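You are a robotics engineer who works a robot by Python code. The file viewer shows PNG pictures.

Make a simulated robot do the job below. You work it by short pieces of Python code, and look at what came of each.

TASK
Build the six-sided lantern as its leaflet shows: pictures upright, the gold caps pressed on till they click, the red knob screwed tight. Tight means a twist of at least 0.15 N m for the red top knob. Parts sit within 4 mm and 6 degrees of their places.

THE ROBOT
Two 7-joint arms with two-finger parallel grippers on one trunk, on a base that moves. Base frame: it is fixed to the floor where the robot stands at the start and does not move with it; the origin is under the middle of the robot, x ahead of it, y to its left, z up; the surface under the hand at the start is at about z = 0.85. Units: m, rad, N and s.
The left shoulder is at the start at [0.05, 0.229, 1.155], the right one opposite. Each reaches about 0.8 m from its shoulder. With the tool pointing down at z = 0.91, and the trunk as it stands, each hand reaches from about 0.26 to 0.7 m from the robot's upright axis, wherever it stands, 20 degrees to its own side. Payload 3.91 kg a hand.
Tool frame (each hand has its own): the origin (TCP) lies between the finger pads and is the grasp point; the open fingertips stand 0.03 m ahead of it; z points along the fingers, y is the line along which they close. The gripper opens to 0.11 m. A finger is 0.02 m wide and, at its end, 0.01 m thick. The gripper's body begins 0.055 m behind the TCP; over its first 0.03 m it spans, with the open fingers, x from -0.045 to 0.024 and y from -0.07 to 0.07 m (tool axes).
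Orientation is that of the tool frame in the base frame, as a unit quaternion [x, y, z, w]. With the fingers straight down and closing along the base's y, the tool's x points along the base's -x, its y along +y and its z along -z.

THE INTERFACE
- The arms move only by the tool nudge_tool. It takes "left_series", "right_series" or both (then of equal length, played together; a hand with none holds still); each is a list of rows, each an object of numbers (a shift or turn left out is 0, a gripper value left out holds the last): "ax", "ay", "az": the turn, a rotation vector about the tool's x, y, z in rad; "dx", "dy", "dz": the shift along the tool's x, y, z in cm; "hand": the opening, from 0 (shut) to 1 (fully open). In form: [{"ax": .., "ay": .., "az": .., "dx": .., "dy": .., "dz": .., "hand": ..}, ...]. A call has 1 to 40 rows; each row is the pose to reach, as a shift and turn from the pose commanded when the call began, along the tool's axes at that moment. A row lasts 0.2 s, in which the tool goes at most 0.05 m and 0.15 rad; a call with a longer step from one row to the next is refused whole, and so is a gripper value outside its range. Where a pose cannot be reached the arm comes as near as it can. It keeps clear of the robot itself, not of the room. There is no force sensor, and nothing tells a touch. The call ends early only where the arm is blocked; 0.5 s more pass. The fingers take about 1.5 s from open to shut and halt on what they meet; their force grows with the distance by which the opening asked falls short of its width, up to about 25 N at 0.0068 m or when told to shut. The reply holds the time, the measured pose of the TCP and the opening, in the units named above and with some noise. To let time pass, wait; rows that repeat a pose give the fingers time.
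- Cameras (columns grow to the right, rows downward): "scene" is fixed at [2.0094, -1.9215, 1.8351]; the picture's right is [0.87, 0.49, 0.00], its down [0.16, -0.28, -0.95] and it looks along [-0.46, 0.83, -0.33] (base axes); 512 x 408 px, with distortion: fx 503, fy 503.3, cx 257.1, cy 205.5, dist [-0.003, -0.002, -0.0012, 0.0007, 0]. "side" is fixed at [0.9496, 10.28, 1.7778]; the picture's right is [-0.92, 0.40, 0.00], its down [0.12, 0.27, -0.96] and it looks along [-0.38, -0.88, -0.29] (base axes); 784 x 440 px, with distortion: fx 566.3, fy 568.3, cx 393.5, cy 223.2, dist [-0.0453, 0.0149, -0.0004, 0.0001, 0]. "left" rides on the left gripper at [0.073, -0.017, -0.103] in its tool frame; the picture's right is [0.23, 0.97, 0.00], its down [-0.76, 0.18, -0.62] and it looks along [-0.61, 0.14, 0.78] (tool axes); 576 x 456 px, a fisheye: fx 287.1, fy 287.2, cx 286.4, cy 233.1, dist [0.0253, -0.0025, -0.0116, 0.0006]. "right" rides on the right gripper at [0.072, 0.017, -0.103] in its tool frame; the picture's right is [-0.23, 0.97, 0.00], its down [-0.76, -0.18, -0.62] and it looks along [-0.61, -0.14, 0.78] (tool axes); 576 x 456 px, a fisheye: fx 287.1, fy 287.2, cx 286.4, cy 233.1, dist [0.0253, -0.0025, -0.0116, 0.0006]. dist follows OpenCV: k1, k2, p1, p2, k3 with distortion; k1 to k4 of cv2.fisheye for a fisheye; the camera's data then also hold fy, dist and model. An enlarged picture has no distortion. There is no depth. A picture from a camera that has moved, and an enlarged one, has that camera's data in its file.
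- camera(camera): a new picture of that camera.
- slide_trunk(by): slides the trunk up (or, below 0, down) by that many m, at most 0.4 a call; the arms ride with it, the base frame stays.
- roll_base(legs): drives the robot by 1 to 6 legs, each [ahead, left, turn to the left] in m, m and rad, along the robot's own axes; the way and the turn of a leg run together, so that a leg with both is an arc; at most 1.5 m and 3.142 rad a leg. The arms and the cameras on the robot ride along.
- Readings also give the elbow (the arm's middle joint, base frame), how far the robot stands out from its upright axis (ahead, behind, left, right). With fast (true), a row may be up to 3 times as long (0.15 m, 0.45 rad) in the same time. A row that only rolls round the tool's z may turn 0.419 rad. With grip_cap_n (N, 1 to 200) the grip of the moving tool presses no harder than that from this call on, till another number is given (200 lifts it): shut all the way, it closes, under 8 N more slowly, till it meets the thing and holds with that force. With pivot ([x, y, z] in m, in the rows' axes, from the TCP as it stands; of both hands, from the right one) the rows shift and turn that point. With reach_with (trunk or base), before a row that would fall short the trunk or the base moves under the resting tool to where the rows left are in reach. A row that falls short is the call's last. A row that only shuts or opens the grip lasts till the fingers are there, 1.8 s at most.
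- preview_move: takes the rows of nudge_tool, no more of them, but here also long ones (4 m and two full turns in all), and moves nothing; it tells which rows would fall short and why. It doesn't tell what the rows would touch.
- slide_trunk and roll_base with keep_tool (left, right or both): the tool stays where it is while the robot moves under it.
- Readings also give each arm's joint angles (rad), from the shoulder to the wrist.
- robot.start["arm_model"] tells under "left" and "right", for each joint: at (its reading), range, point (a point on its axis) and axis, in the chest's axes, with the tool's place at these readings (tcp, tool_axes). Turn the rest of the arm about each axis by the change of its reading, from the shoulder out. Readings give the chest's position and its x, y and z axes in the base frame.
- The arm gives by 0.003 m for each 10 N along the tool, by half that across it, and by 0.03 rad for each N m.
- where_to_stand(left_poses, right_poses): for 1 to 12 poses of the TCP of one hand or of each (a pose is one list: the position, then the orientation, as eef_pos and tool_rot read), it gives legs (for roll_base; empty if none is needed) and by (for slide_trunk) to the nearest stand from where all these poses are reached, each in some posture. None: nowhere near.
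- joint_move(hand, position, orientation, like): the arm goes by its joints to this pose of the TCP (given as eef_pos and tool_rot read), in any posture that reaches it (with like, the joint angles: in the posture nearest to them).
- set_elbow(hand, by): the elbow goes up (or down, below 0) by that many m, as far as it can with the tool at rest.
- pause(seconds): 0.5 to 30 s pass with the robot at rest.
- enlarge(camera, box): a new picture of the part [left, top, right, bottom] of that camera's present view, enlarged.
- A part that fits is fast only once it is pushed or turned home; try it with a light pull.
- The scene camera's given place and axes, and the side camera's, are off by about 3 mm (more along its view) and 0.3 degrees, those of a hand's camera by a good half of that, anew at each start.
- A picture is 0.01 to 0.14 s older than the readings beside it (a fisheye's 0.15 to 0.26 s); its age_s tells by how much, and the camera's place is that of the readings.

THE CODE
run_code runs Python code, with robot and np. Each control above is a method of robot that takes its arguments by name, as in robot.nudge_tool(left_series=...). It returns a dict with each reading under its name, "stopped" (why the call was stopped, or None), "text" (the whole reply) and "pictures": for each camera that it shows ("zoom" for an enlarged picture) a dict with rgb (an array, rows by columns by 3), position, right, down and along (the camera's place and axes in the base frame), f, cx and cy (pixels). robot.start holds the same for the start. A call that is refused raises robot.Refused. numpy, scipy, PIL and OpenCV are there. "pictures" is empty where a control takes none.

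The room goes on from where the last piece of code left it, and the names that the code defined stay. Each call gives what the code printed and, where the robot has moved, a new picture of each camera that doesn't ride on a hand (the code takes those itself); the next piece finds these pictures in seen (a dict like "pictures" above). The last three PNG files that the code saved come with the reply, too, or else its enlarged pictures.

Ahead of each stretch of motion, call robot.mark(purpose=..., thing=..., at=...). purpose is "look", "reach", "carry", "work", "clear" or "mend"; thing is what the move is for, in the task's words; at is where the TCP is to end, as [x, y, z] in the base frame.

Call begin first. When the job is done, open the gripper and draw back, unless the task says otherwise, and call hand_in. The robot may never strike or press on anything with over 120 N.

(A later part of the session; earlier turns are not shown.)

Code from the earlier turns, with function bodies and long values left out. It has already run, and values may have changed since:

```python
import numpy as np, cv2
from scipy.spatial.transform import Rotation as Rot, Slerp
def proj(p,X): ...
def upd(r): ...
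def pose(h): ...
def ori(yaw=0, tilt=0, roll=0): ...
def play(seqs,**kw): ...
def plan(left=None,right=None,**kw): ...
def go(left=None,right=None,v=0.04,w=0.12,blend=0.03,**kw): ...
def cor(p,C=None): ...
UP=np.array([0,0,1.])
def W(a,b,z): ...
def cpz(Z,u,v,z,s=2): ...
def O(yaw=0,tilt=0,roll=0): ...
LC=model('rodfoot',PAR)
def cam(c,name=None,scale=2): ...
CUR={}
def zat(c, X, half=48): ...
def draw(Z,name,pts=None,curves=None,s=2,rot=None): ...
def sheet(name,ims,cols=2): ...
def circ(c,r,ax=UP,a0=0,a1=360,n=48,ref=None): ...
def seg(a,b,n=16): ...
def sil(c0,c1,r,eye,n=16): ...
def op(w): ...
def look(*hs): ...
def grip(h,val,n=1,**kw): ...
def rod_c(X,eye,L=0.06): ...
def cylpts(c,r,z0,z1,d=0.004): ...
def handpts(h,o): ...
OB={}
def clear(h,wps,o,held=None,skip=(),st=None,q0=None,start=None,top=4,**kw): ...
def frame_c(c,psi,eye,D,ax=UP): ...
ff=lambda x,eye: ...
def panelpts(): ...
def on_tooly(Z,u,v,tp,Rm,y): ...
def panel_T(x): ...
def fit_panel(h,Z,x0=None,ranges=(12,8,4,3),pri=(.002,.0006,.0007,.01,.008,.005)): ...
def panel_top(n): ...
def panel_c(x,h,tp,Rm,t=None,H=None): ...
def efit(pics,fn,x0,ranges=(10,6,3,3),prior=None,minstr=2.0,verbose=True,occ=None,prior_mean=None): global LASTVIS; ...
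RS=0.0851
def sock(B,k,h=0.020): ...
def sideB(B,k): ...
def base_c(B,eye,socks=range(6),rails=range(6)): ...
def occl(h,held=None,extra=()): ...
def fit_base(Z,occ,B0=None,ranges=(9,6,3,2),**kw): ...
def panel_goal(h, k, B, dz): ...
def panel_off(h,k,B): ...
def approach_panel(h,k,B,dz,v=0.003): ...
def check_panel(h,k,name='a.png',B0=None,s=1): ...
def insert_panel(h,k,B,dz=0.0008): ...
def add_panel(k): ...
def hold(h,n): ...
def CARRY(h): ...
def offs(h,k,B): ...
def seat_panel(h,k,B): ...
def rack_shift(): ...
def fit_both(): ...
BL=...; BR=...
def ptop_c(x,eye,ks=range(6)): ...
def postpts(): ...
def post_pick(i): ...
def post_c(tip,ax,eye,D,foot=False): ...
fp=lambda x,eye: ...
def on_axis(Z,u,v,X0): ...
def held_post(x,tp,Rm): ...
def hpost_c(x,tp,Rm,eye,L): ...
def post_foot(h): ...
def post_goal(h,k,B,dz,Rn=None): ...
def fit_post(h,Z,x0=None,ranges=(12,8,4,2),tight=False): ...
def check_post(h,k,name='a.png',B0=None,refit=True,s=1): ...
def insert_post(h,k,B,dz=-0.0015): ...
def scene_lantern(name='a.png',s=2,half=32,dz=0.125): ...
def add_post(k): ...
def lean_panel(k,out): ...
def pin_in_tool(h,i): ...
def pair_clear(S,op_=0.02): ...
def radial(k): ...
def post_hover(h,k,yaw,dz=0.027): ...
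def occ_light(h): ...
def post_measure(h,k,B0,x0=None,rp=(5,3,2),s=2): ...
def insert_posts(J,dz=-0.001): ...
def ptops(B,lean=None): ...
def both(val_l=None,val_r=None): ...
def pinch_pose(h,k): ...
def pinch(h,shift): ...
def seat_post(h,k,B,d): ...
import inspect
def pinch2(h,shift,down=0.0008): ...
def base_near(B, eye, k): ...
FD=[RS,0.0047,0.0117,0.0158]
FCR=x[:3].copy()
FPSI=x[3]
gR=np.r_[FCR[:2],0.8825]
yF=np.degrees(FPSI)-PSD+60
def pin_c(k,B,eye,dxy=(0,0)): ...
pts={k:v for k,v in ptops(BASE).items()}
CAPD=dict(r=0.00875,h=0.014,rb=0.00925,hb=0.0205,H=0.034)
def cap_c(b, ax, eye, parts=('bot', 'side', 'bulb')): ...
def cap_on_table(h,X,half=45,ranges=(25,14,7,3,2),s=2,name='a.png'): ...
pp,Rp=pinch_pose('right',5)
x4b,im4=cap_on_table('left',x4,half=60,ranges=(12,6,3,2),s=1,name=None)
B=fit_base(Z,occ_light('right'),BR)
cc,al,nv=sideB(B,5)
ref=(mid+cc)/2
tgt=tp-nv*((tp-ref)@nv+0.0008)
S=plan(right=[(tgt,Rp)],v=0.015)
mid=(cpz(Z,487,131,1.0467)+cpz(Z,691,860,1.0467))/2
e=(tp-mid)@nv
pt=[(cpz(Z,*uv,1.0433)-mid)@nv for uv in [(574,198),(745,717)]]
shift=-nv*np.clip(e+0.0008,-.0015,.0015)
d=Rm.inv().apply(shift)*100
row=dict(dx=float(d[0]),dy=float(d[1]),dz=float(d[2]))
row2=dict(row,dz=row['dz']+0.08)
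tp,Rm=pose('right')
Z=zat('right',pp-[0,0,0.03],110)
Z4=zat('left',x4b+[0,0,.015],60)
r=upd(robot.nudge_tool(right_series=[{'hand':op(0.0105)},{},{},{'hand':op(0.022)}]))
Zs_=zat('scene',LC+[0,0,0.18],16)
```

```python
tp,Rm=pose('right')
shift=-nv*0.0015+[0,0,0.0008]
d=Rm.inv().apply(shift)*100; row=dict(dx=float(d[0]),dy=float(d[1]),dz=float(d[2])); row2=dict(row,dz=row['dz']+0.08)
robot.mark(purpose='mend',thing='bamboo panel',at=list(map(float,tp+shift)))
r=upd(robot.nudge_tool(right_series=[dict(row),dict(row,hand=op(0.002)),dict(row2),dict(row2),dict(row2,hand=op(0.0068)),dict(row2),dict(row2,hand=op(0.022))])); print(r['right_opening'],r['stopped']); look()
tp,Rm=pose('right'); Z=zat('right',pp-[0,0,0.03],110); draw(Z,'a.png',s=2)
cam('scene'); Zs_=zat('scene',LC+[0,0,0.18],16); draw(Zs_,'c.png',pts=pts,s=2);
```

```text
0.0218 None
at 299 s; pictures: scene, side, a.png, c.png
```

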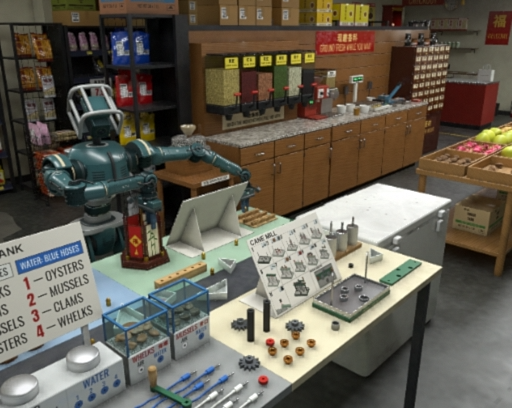

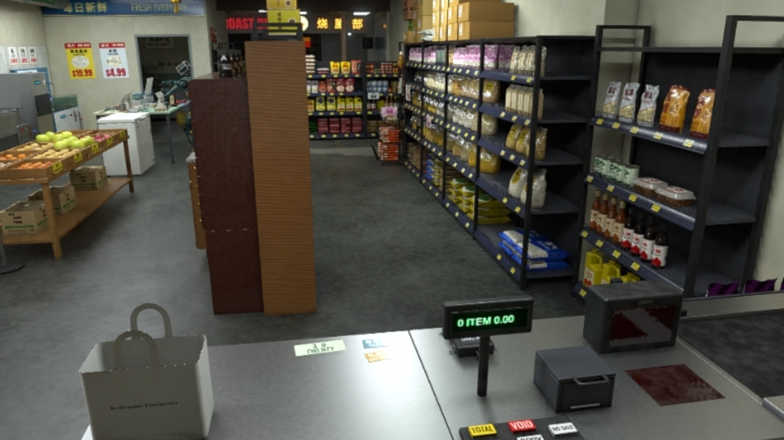

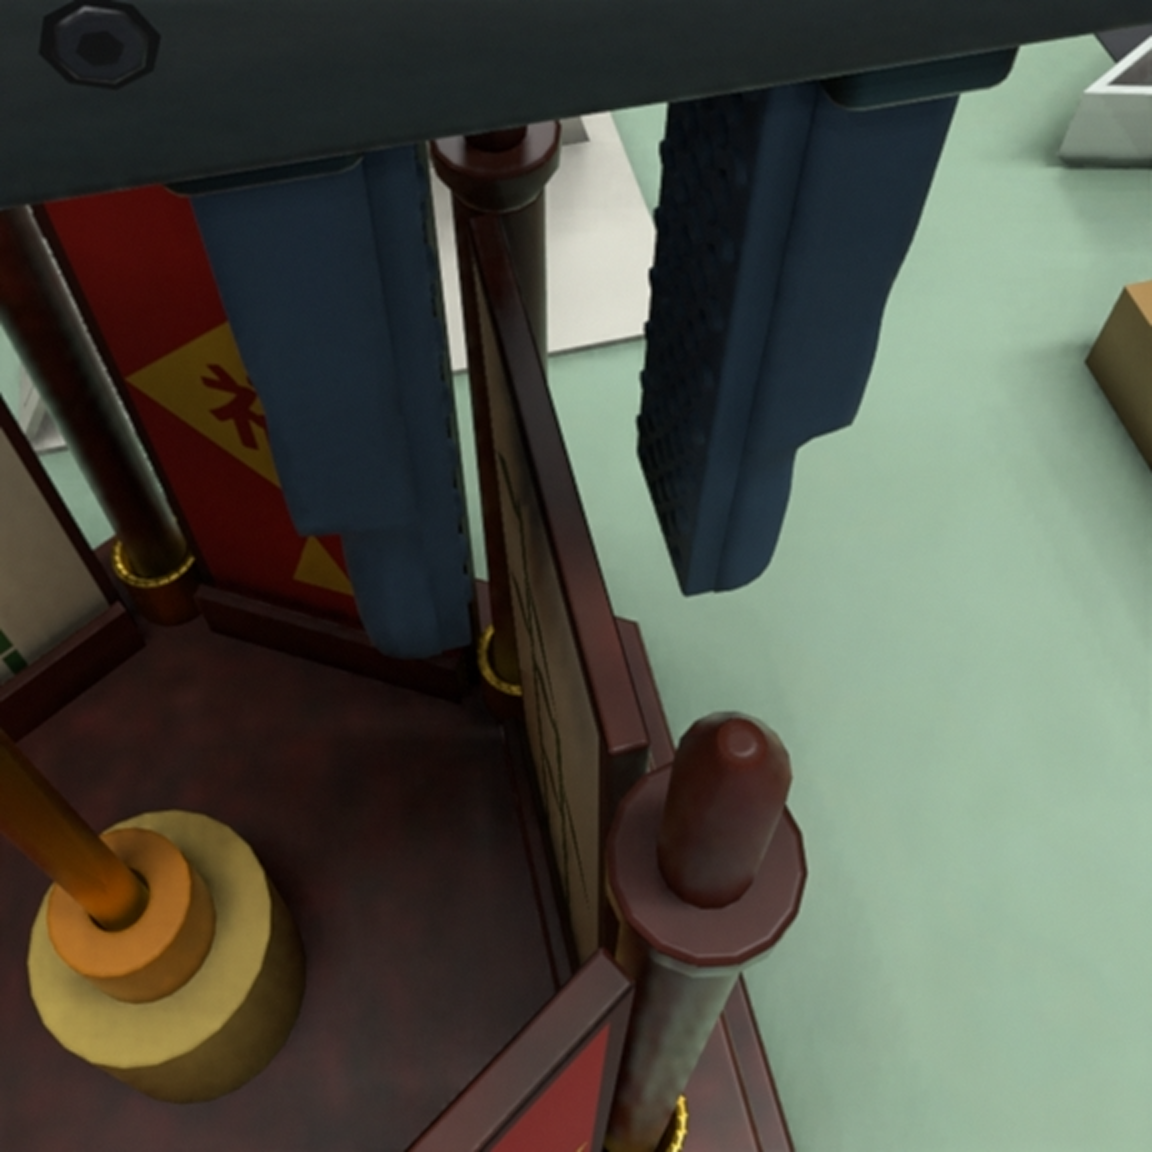

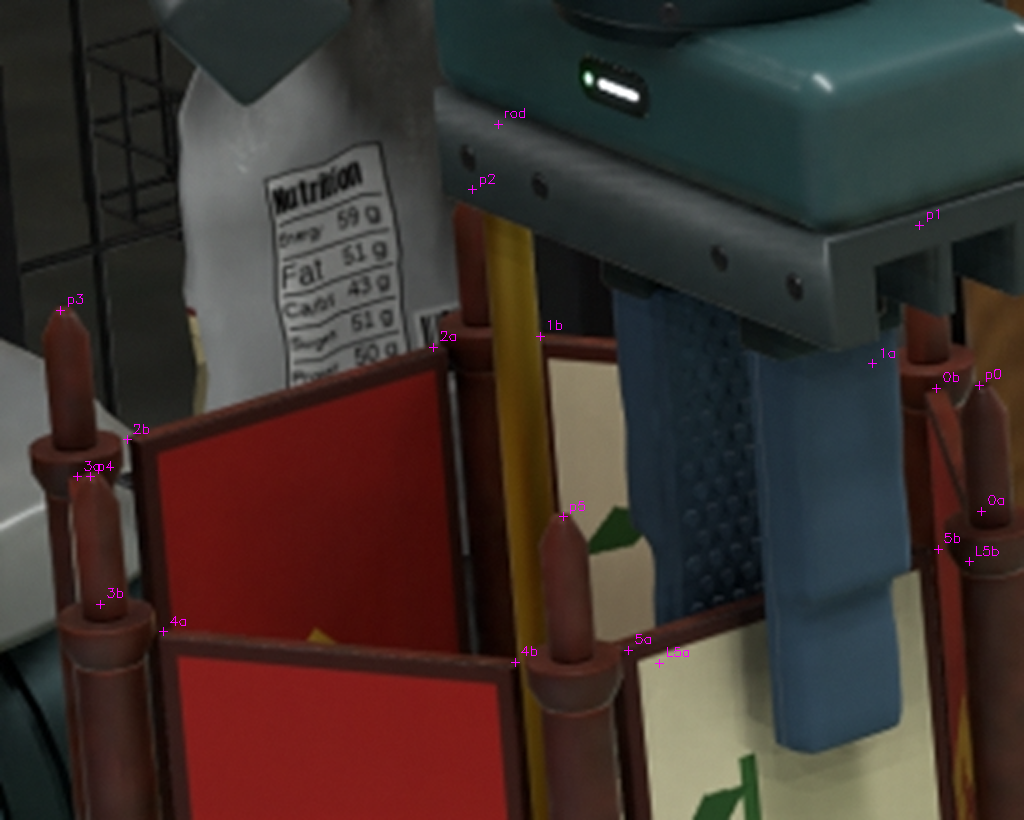

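```python
lean_panel(5,-0.003); OB.pop('c4',None)
cappts=lambda: cylpts([0,0],.0093,0,.034)
tp,Rm=pose('right'); tl,Rl=pose('left')
wr=[(tp+[0,0,0.066],Rp,None,0.02),(W(0.69,-0.36,1.125),O(92),op(0.075)),(gR+[0,0,.10],O(yF)),(gR+[0,0,.03],O(yF),None,0.025)]
q=clear('right',wr+[(gR,O(yF))],0.022,top=8,blend=0.02)
wl=[(tl+[0,0,0.05],Rl,None,0.02),(W(0.55,0.48,1.03),O(180)),(W(0.63,0.14,1.165),O(165))]
q=clear('left',wl,0.017,held=cappts(),top=8,blend=0.03)
```

```text
rows 20 ik err 0.0002 margin 0.27 q [ 1.18  1.39 -1.72  2.04  1.24 -1.13 -1.01] hand-table 2mm@19 hand-L_p5 7mm@0 hand-rod 11mm@0 hand-frame 23mm@19 hand-L_post5 25mm@0 hand-L_post0 26mm@0 hand-L_post4 29mm@6 hand-L_p4 35mm@0
rows 17 ik err 0.0002 margin 0.12 q [ 1.8   1.4  -1.4   2.09 -1.33  1.89  0.48] held-table 2mm@0 hand-table 6mm@0 hand-rack 16mm@0 held-rack 18mm@0
at 299 s; pictures: none, as the robot has not moved
```

```python
robot.mark(purpose='reach',thing='top frame',at=list(map(float,gR)))
go(left=wl,right=wr,blend=0.02); look()
Z=zat('right',FCR,150); x=efit([Z],lambda x,eye: frame_c(x[:3],x[3],eye,FD),np.r_[FCR,FPSI],ranges=(10,6,4,2),prior=[.003,.003,.0005,.02],occ=occ_light('right'))
tpR,RmR=pose('right'); print('frame in tool',RmR.inv().apply(x[:3]-tpR))
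draw(Z,'a.png',curves=frame_c(x[:3],x[3],cor(Z)['position'],FD),s=1)
def held_cap(x,tp,Rm):
    ax=-Rm.apply([x[3],x[4],1.]); return tp+Rm.apply(x[:3]),ax/np.linalg.norm(ax)
def hcap_c(x,tp,Rm,eye):
    b,ax=held_cap(x,tp,Rm); rf=Rm.apply([1,0,0])
    return [circ(b,CAPD['r'],ax,-45,45,22,ref=rf),circ(b+ax*CAPD['h'],CAPD['r'],ax,-40,40,14,ref=rf)]
tl,Rl=pose('left'); Z4=zat('left',tl+Rl.apply([0,0,.02]),45); HC={'left':np.array([.0003,0,.0337,0,0])}
b,ax=held_cap(HC['left'],tl,Rl); draw(Z4,'b.png',curves=hcap_c(HC['left'],tl,Rl,None),pts={'':b+ax*CAPD['H']})
cam('scene'); Zs_=zat('scene',LC+[0,0,0.18],16); draw(Zs_,'c.png',pts=pts,s=2);
```

```text
left p [ 0.6451 -0.0101  1.1659] z [-0.0049 -0.0029 -1.    ] y [-0.4787 -0.878   0.0049] open 0.0171 q [ 1.76  1.4  -1.36  2.08 -1.33  1.9   0.47] elb [0.48 0.21 1.25]
right p [ 0.4599 -0.7062  0.9101] z [ 0.0059  0.0055 -1.    ] y [-0.9974  0.0721 -0.0055] open 0.0753 q [ 1.21  1.43 -1.66  2.09  1.29 -1.2  -1.02] elb [ 0.2  -0.82  1.21]
efit [ 0.4592 -0.7086  0.8617  0.4511] n 171 med 0.57 in 0.75
frame in tool [0.0017 0.0008 0.0479]
at 303 s; pictures: scene, side, a.png, b.png, c.png
```

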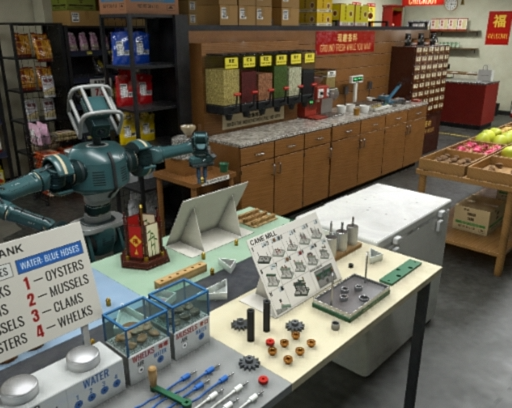

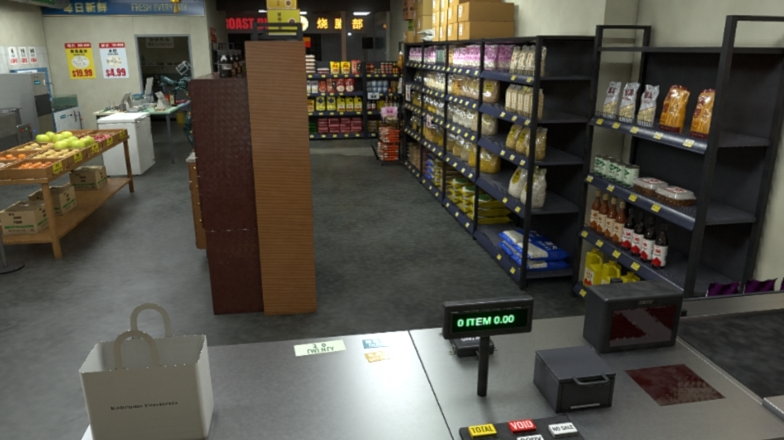

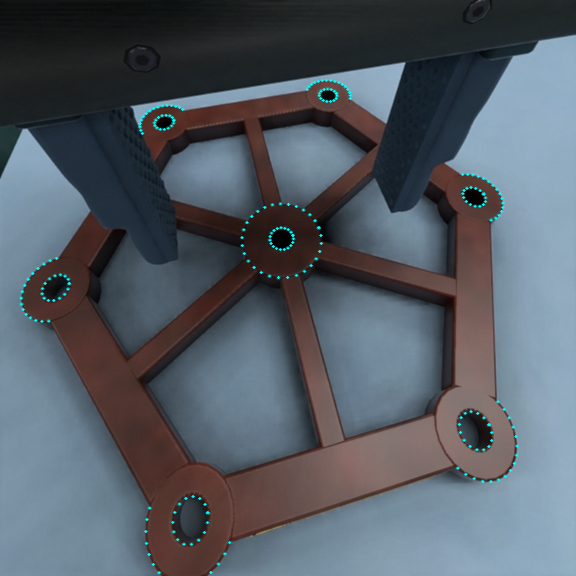

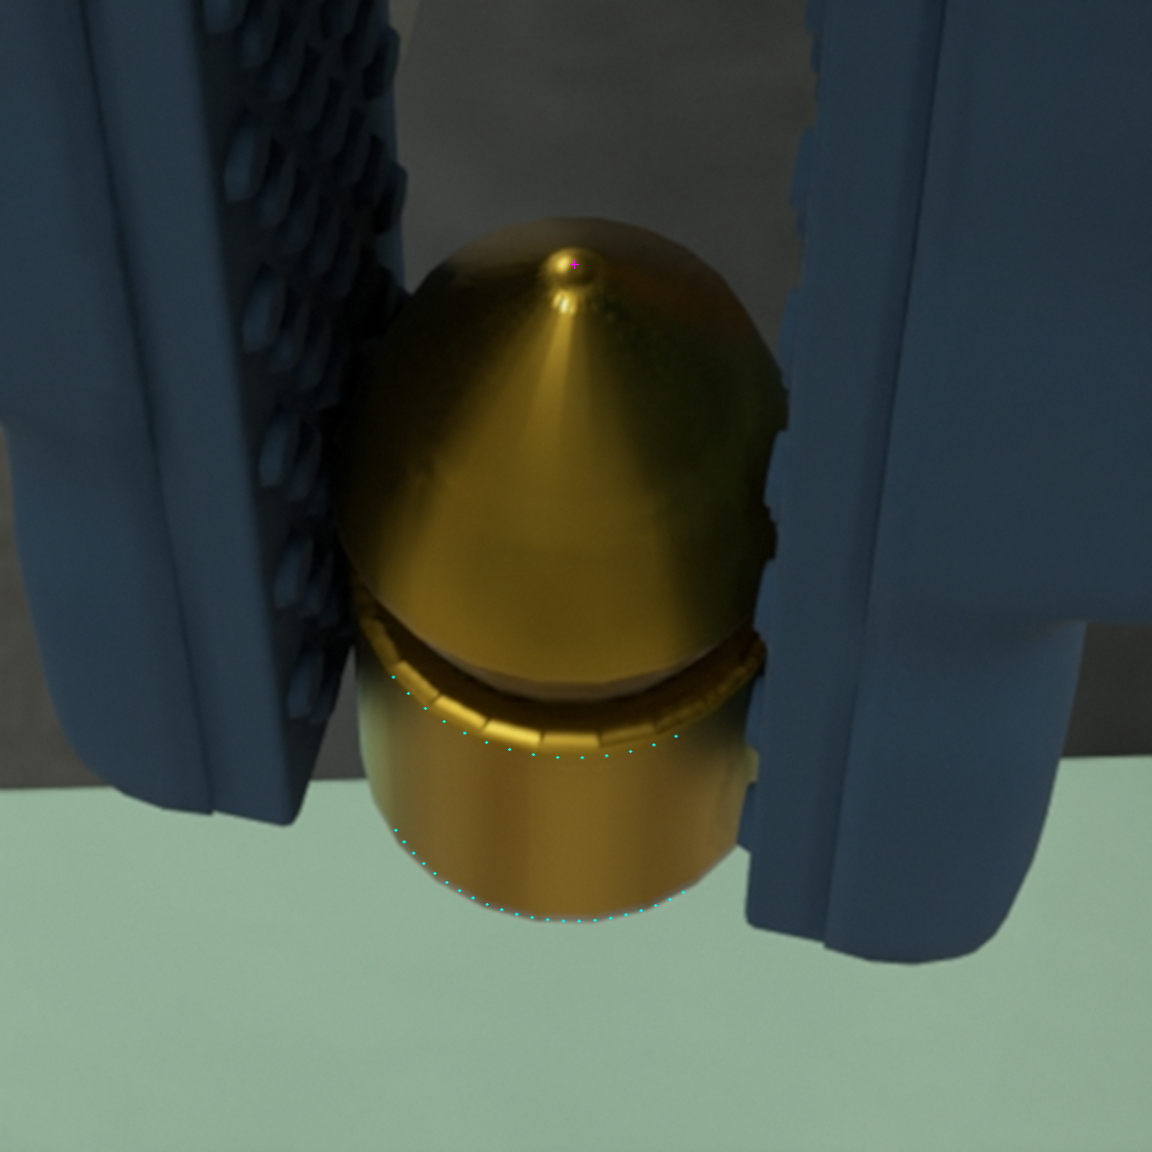

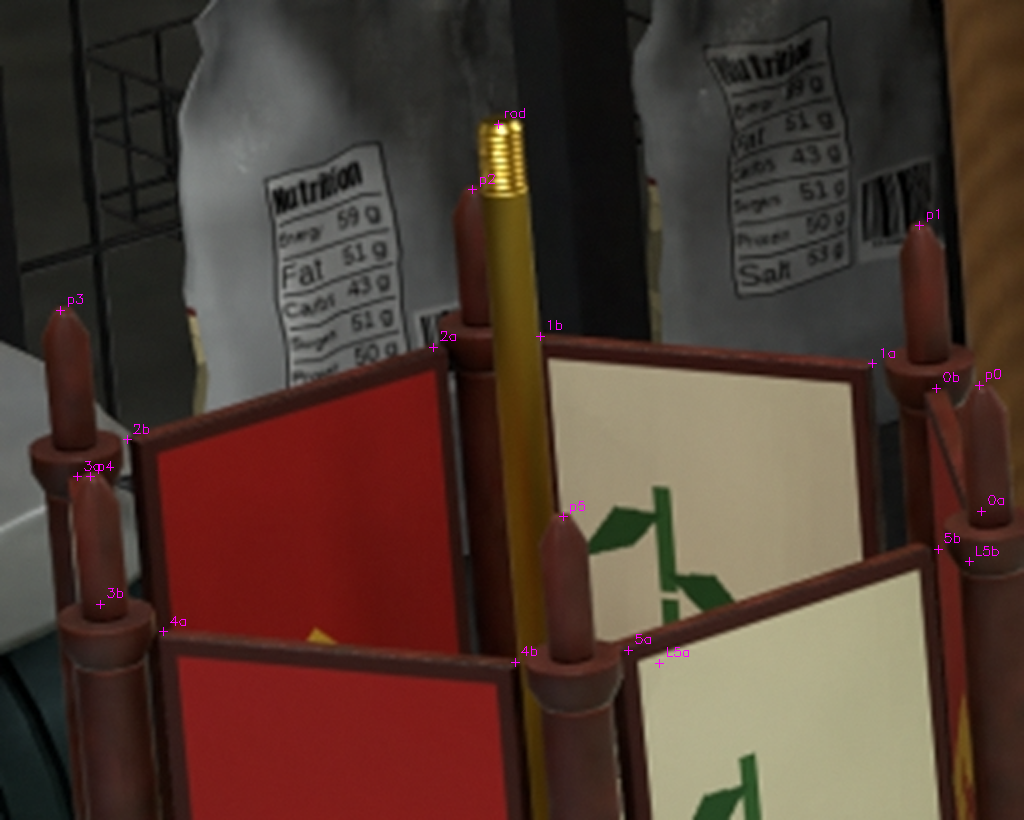

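```python
g=x[:3]+[0,0,0.0205]
go(right=[(g,O(yF))],v=0.01); grip('right',0); look()
tpR,RmR=pose('right')
def hframe(x,tp,Rm):
    # x: centre of the top face in tool, rotvec in tool; frame axes at rest: z up = -tool z, holes at +-y
    return tp+Rm.apply(x[:3]), Rm*Rot.from_rotvec(x[3:6])
def hframe_c(x,tp,Rm,which=(0,1,2,3,4,5)):
    c,Rf=hframe(x,tp,Rm); ax=Rf.apply([0,0,-1.]); out=[circ(c,FD[1],ax,n=20,ref=Rf.apply([1,0,0])),circ(c,FD[3],ax,n=30,ref=Rf.apply([1,0,0]))]
    for k in which:
        a=np.radians(30+60*k); e=Rf.apply([np.cos(a),np.sin(a),0]); out+=[circ(c+RS*e,FD[1],ax,n=20,ref=e),circ(c+RS*e,FD[2],ax,-85,85,20,ref=e)]
    return out
def fit_hframe(x0,Zl=None,ranges=(8,4,2)):
    tp,Rm=pose('right'); c,Rf=hframe(x0,tp,Rm)
    Zl=Zl or [zat('right',c,60)]+[zat('right',c+RS*Rf.apply([np.cos(a),np.sin(a),0]),50) for a in np.radians([30,-30,90,-90])]
    x=efit(Zl,lambda x,eye: hframe_c(x,tp,Rm,(0,1,4,5)),x0,ranges=ranges,prior=[.002,.002,.002,.02,.02,.02])
    return x,Zl
XF,Zl=fit_hframe(np.array([0,0,.0205,0,0,0]),ranges=(16,8,4,2))
sheet('a.png',[draw(z,None,curves=hframe_c(XF,tpR,RmR,(0,1,4,5)),s=1) for z in Zl],cols=3); cam('right','b.png',2)
```

```text
right p [ 0.4588 -0.7076  0.8813] z [-0.0043 -0.0013 -1.    ] y [-0.9977  0.0678  0.0042] open 0.0753 q [ 1.15  1.39 -1.69  2.04  1.24 -1.14 -1.02] elb [ 0.21 -0.82  1.2 ]
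opening 0.0491 None
efit [-0.0003 -0.      0.0199  0.002   0.     -0.0016] n 189 med 0.81 in 0.58
at 318 s; pictures: scene, side, a.png, b.png
```

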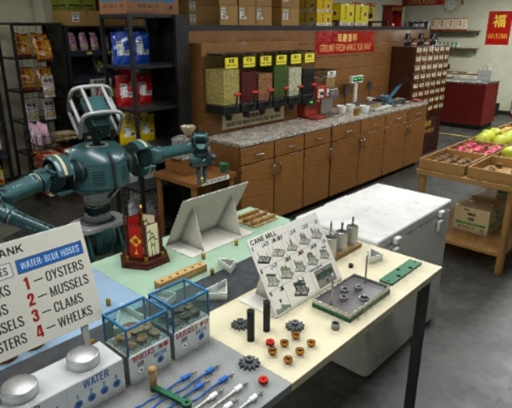

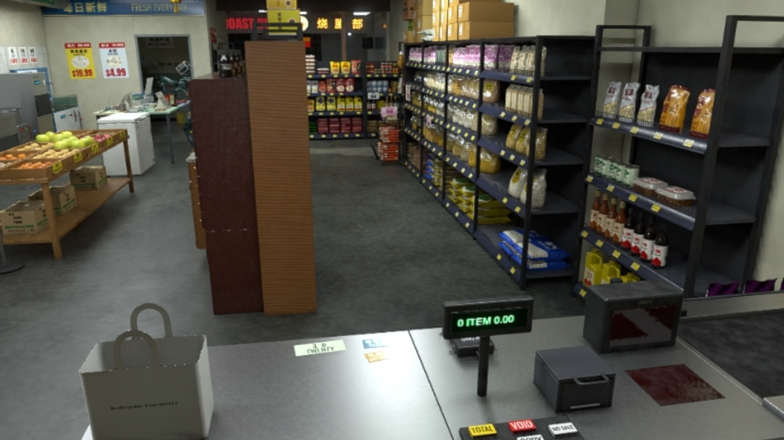

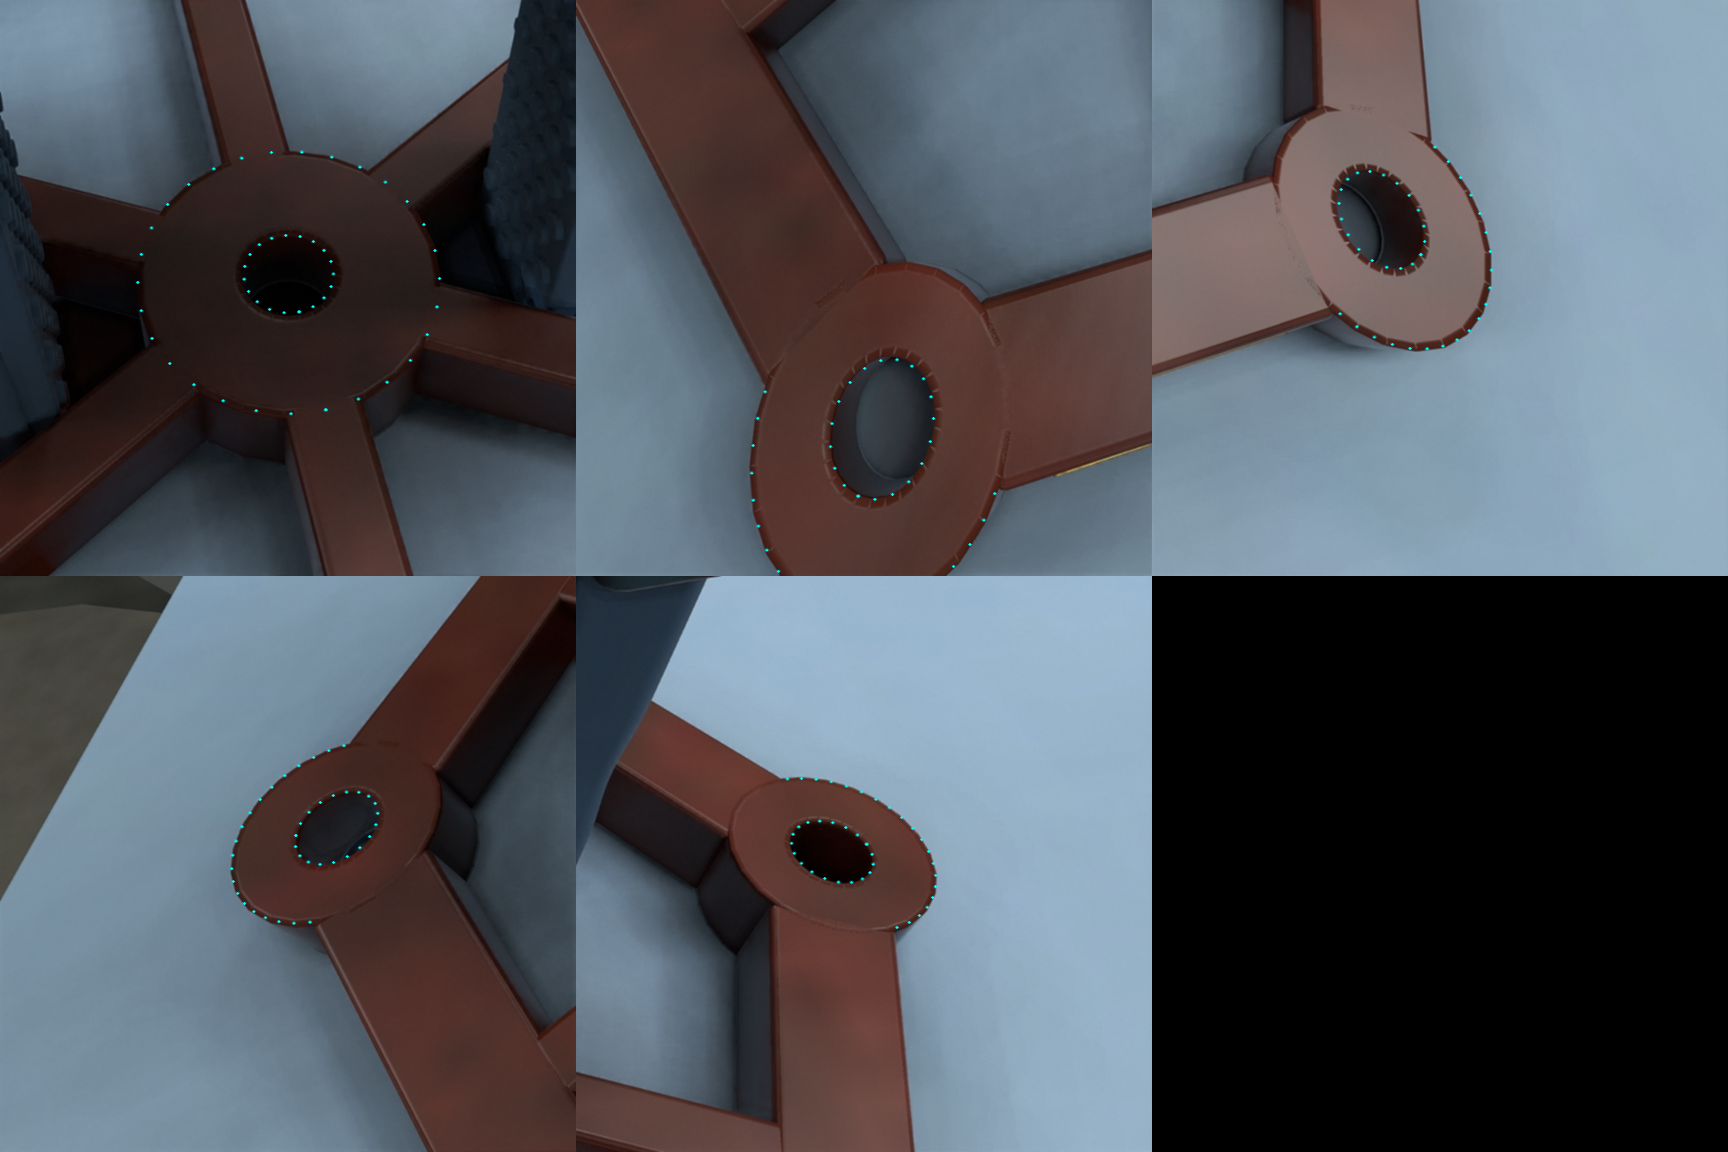

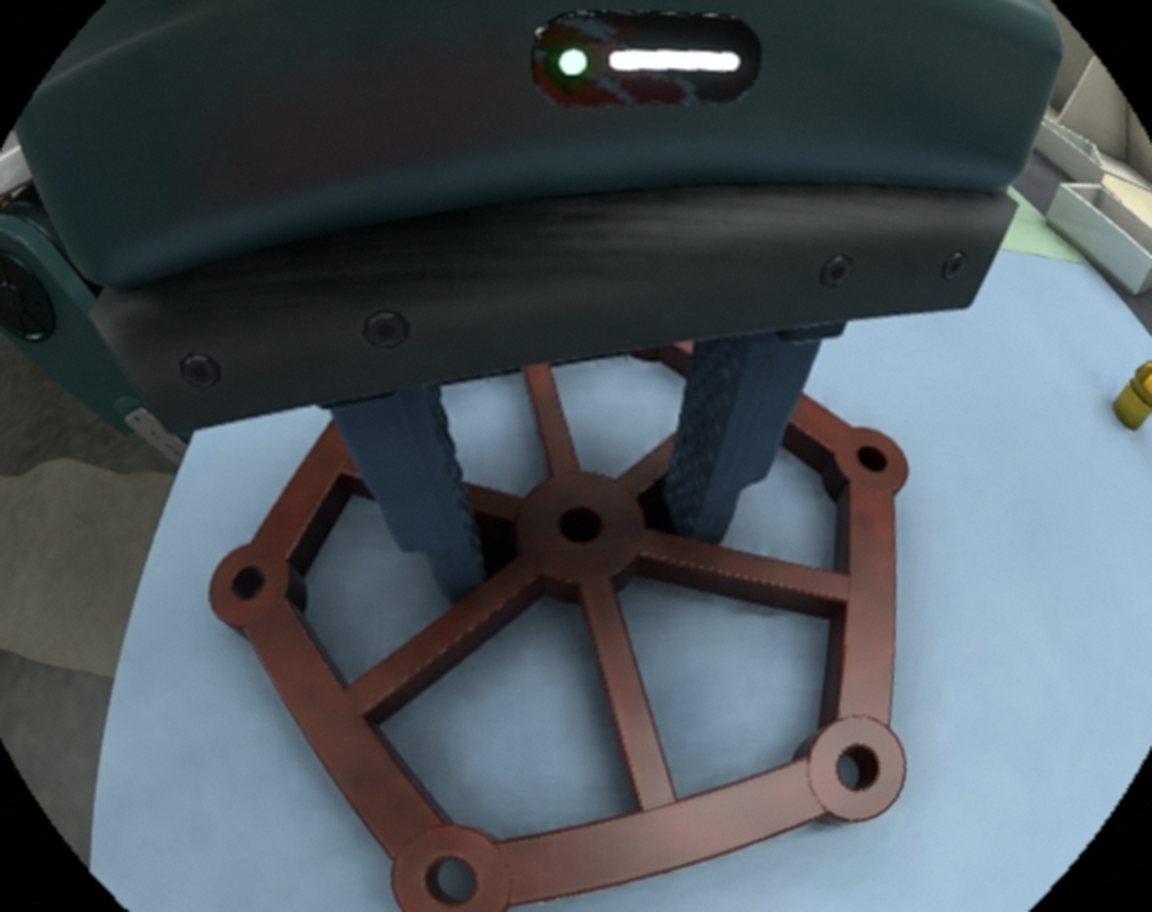

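```python
OB.pop('frame',None)
def framepts():
    P=[cylpts([0,0],.0158,.0199,.0319)]
    V=[RS*np.array([np.cos(a),np.sin(a),0]) for a in np.radians(30+60*np.arange(7))]
    for k in range(6):
        P+=[cylpts(V[k],.0117,.0199,.0319)]+[seg(V[k]*f+[0,0,z],V[k+1]*f+[0,0,z],20) for f in(.9,1.1) for z in(.02,.031)]+[seg(np.array([0,0,.03]),(V[k]+V[k+1])/2+[0,0,.03],15)]
    return np.vstack(P)
def frame_goal(B,zbot,yaw=120,x=None):
    x=XF if x is None else x
    Rf=ori(np.degrees(B[3])+yaw); Rt=Rf*Rot.from_rotvec(x[3:6]).inv()
    return np.r_[B[:2],zbot+0.012]-Rt.apply(x[:3]),Rt
tpR,RmR=pose('right'); tg,Rt=frame_goal(BR,1.1114+0.007)
wr=[(tpR+[0,0,.04],RmR,None,0.015),(W(0.63,-0.50,1.10),O(108)),(W(0.63,-0.38,1.165),O(116)),(tg+[0,0,.012],Rt),(tg,Rt,None,0.008)]
q=clear('right',wr,0.049,held=framepts(),top=8,blend=0.03); print(tg)
```

```text
rows 19 ik err 0.0001 margin 0.19 q [ 1.74  0.27 -1.39  1.9   1.8  -1.73 -0.44] held-table 1mm@0 hand-table 3mm@0 held-rod 6mm@18 hand-rod 20mm@18 held-L_post0 48mm@18 held-L_post5 48mm@18 held-L_post1 48mm@18 held-L_post4 48mm@18
[ 0.5577 -0.3532  1.1503]
at 318 s; pictures: none, as the robot has not moved
```

```python
robot.mark(purpose='carry',thing='top frame',at=[float(tg[0]),float(tg[1]),1.0786])
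go(right=wr,blend=0.03); look()
tpR,RmR=pose('right'); c,Rf=hframe(XF,tpR,RmR)
ZF=zat('right',c,200); ZH=zat('right',c-[0,0,.03],60)
cam('scene'); Zs_=zat('scene',LC+[0,0,0.21],18)
pn={'p%d'%k:sock(BR,k)*[1,1,0]+[0,0,1.0707] for k in range(6)}
draw(ZF,'a.png',pts=pn,curves=hframe_c(XF,tpR,RmR,(0,1,4,5)))
draw(ZH,'b.png',curves=hframe_c(XF,tpR,RmR,())+sil(np.r_[BR[:2],1.0],np.r_[BR[:2],1.09],.004,cor(ZH)['position']))
draw(Zs_,'c.png');
```

```text
right p [ 0.5581 -0.3535  1.1505] z [-0.0024 -0.0032 -1.    ] y [-0.9612 -0.2758  0.0032] open 0.049 q [ 1.75  0.27 -1.41  1.9   1.81 -1.71 -0.44] elb [ 0.49 -0.64  1.29]
at 329 s; pictures: scene, side, a.png, b.png, c.png
```

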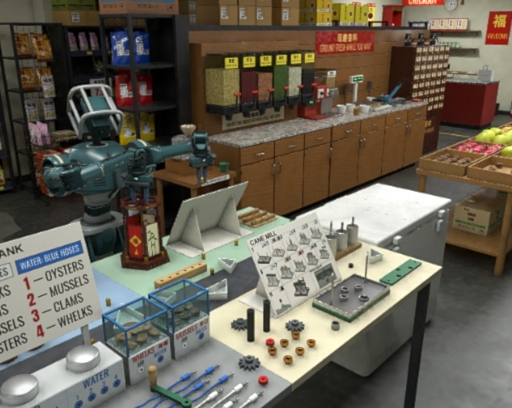

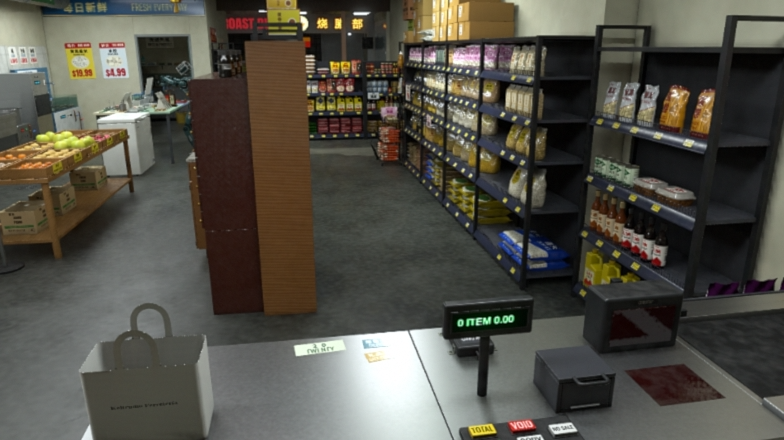

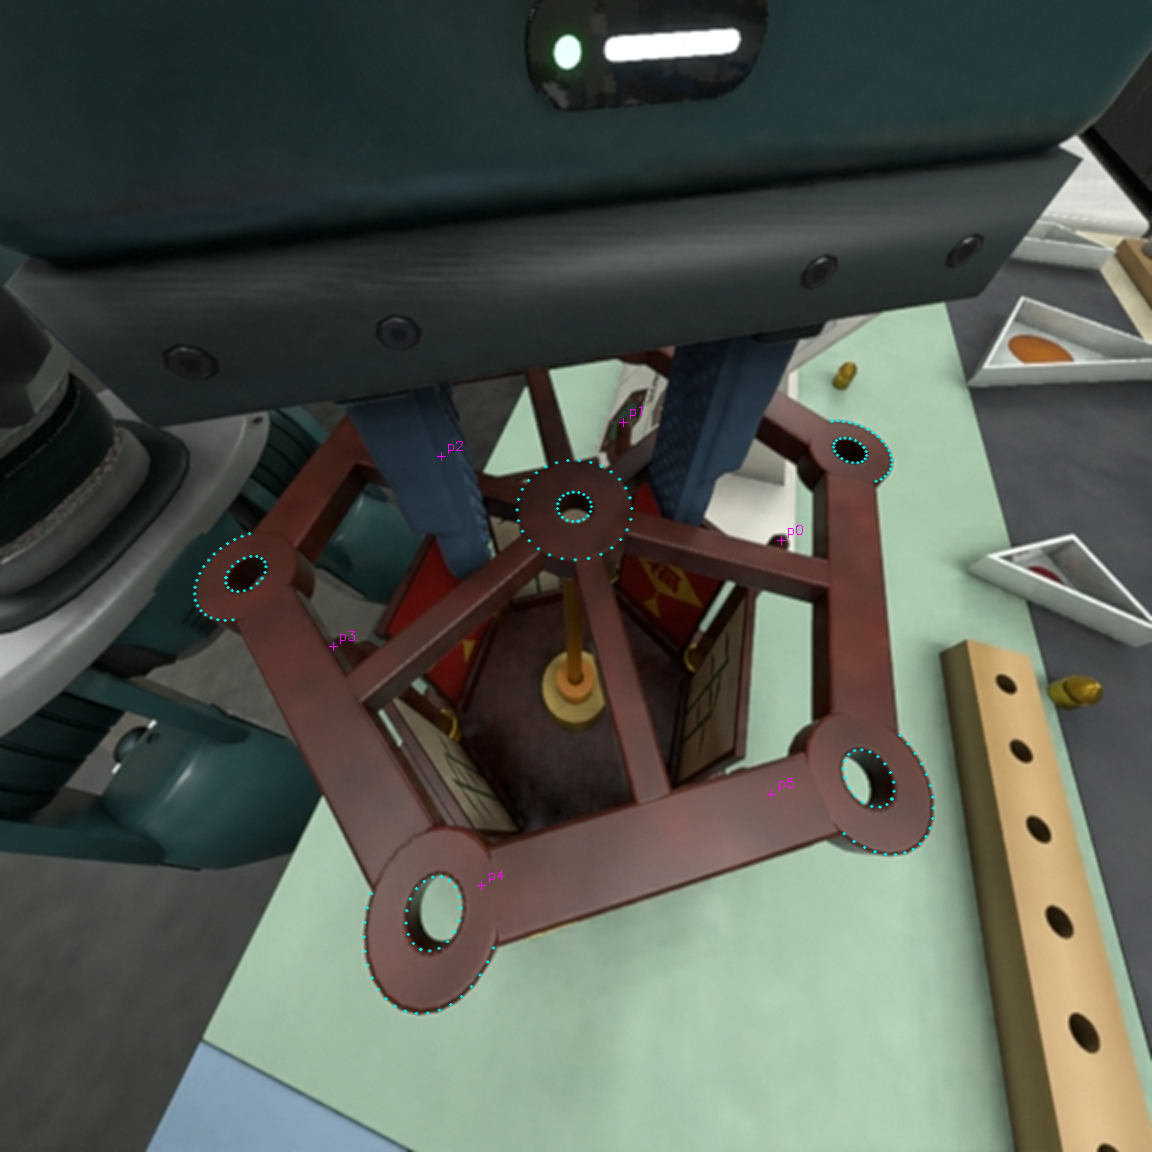

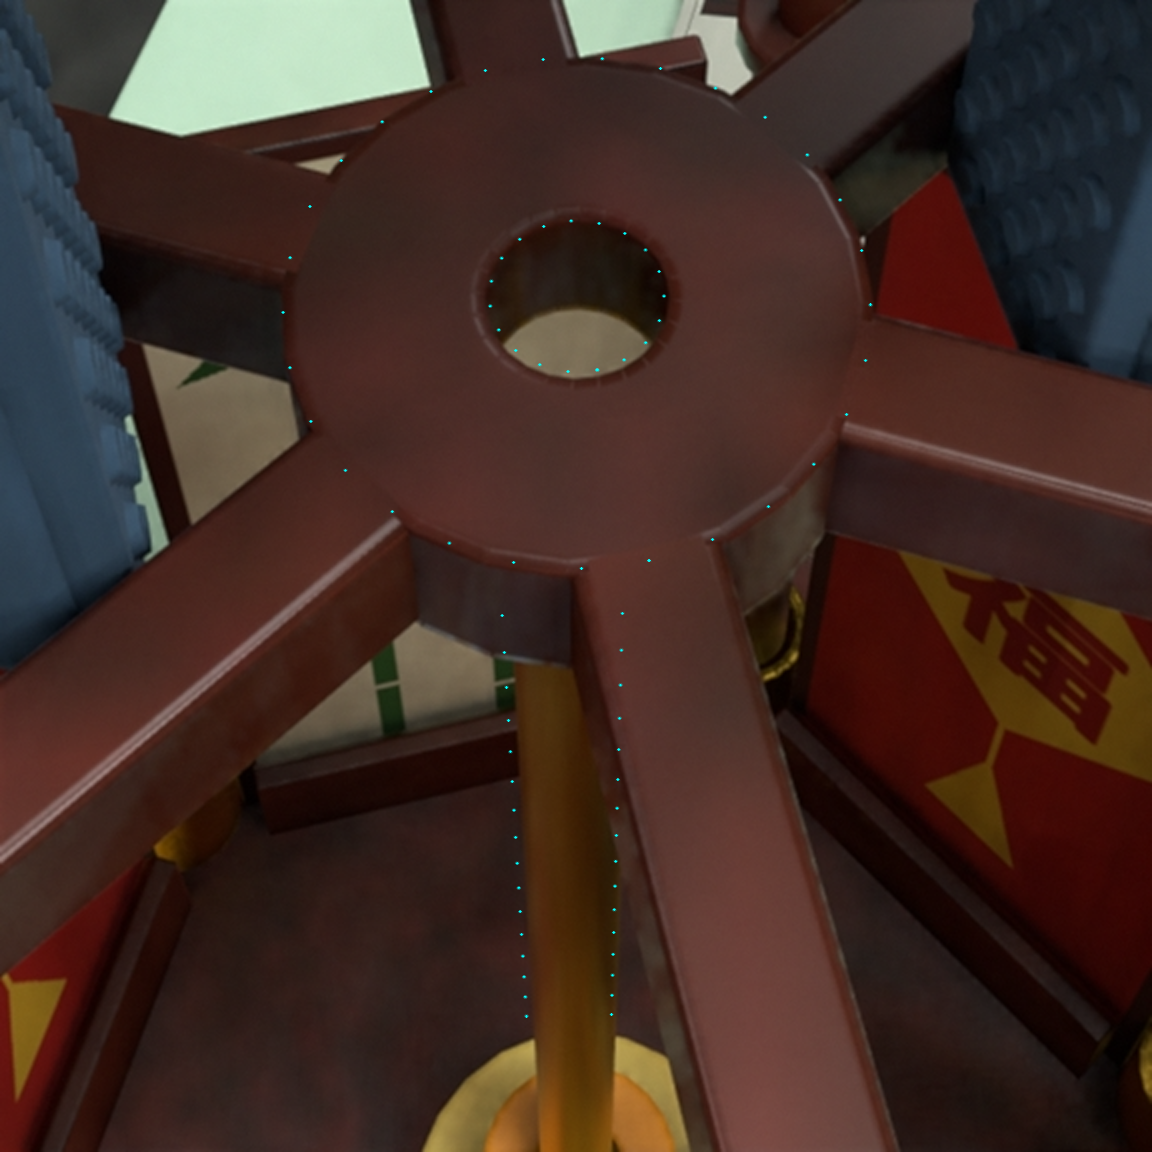

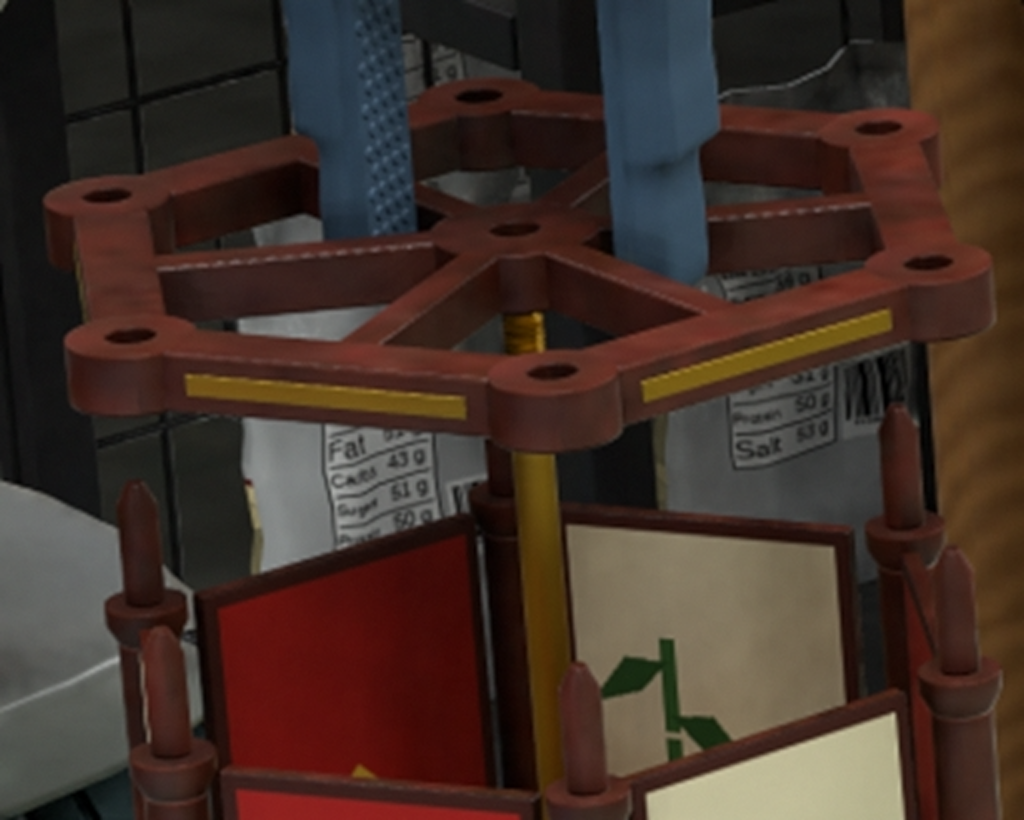

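```python
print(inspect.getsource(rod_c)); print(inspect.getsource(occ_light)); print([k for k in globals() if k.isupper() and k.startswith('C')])
cam('left','a.png',2); print(proj(cor(CUR['left']),np.r_[BL[:2],1.11]))
ZI=zat('right',np.r_[BR[:2],0.92],70); draw(ZI,'b.png',curves=base_c(BR,cor(ZI)['position']));
```

```text
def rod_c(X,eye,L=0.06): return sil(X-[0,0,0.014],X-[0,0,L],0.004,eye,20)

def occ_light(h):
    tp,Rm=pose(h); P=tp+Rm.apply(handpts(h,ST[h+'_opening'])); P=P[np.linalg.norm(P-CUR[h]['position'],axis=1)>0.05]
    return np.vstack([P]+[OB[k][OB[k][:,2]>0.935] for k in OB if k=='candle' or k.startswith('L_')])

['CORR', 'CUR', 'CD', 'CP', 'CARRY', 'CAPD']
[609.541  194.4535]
at 333 s; pictures: a.png, b.png
```

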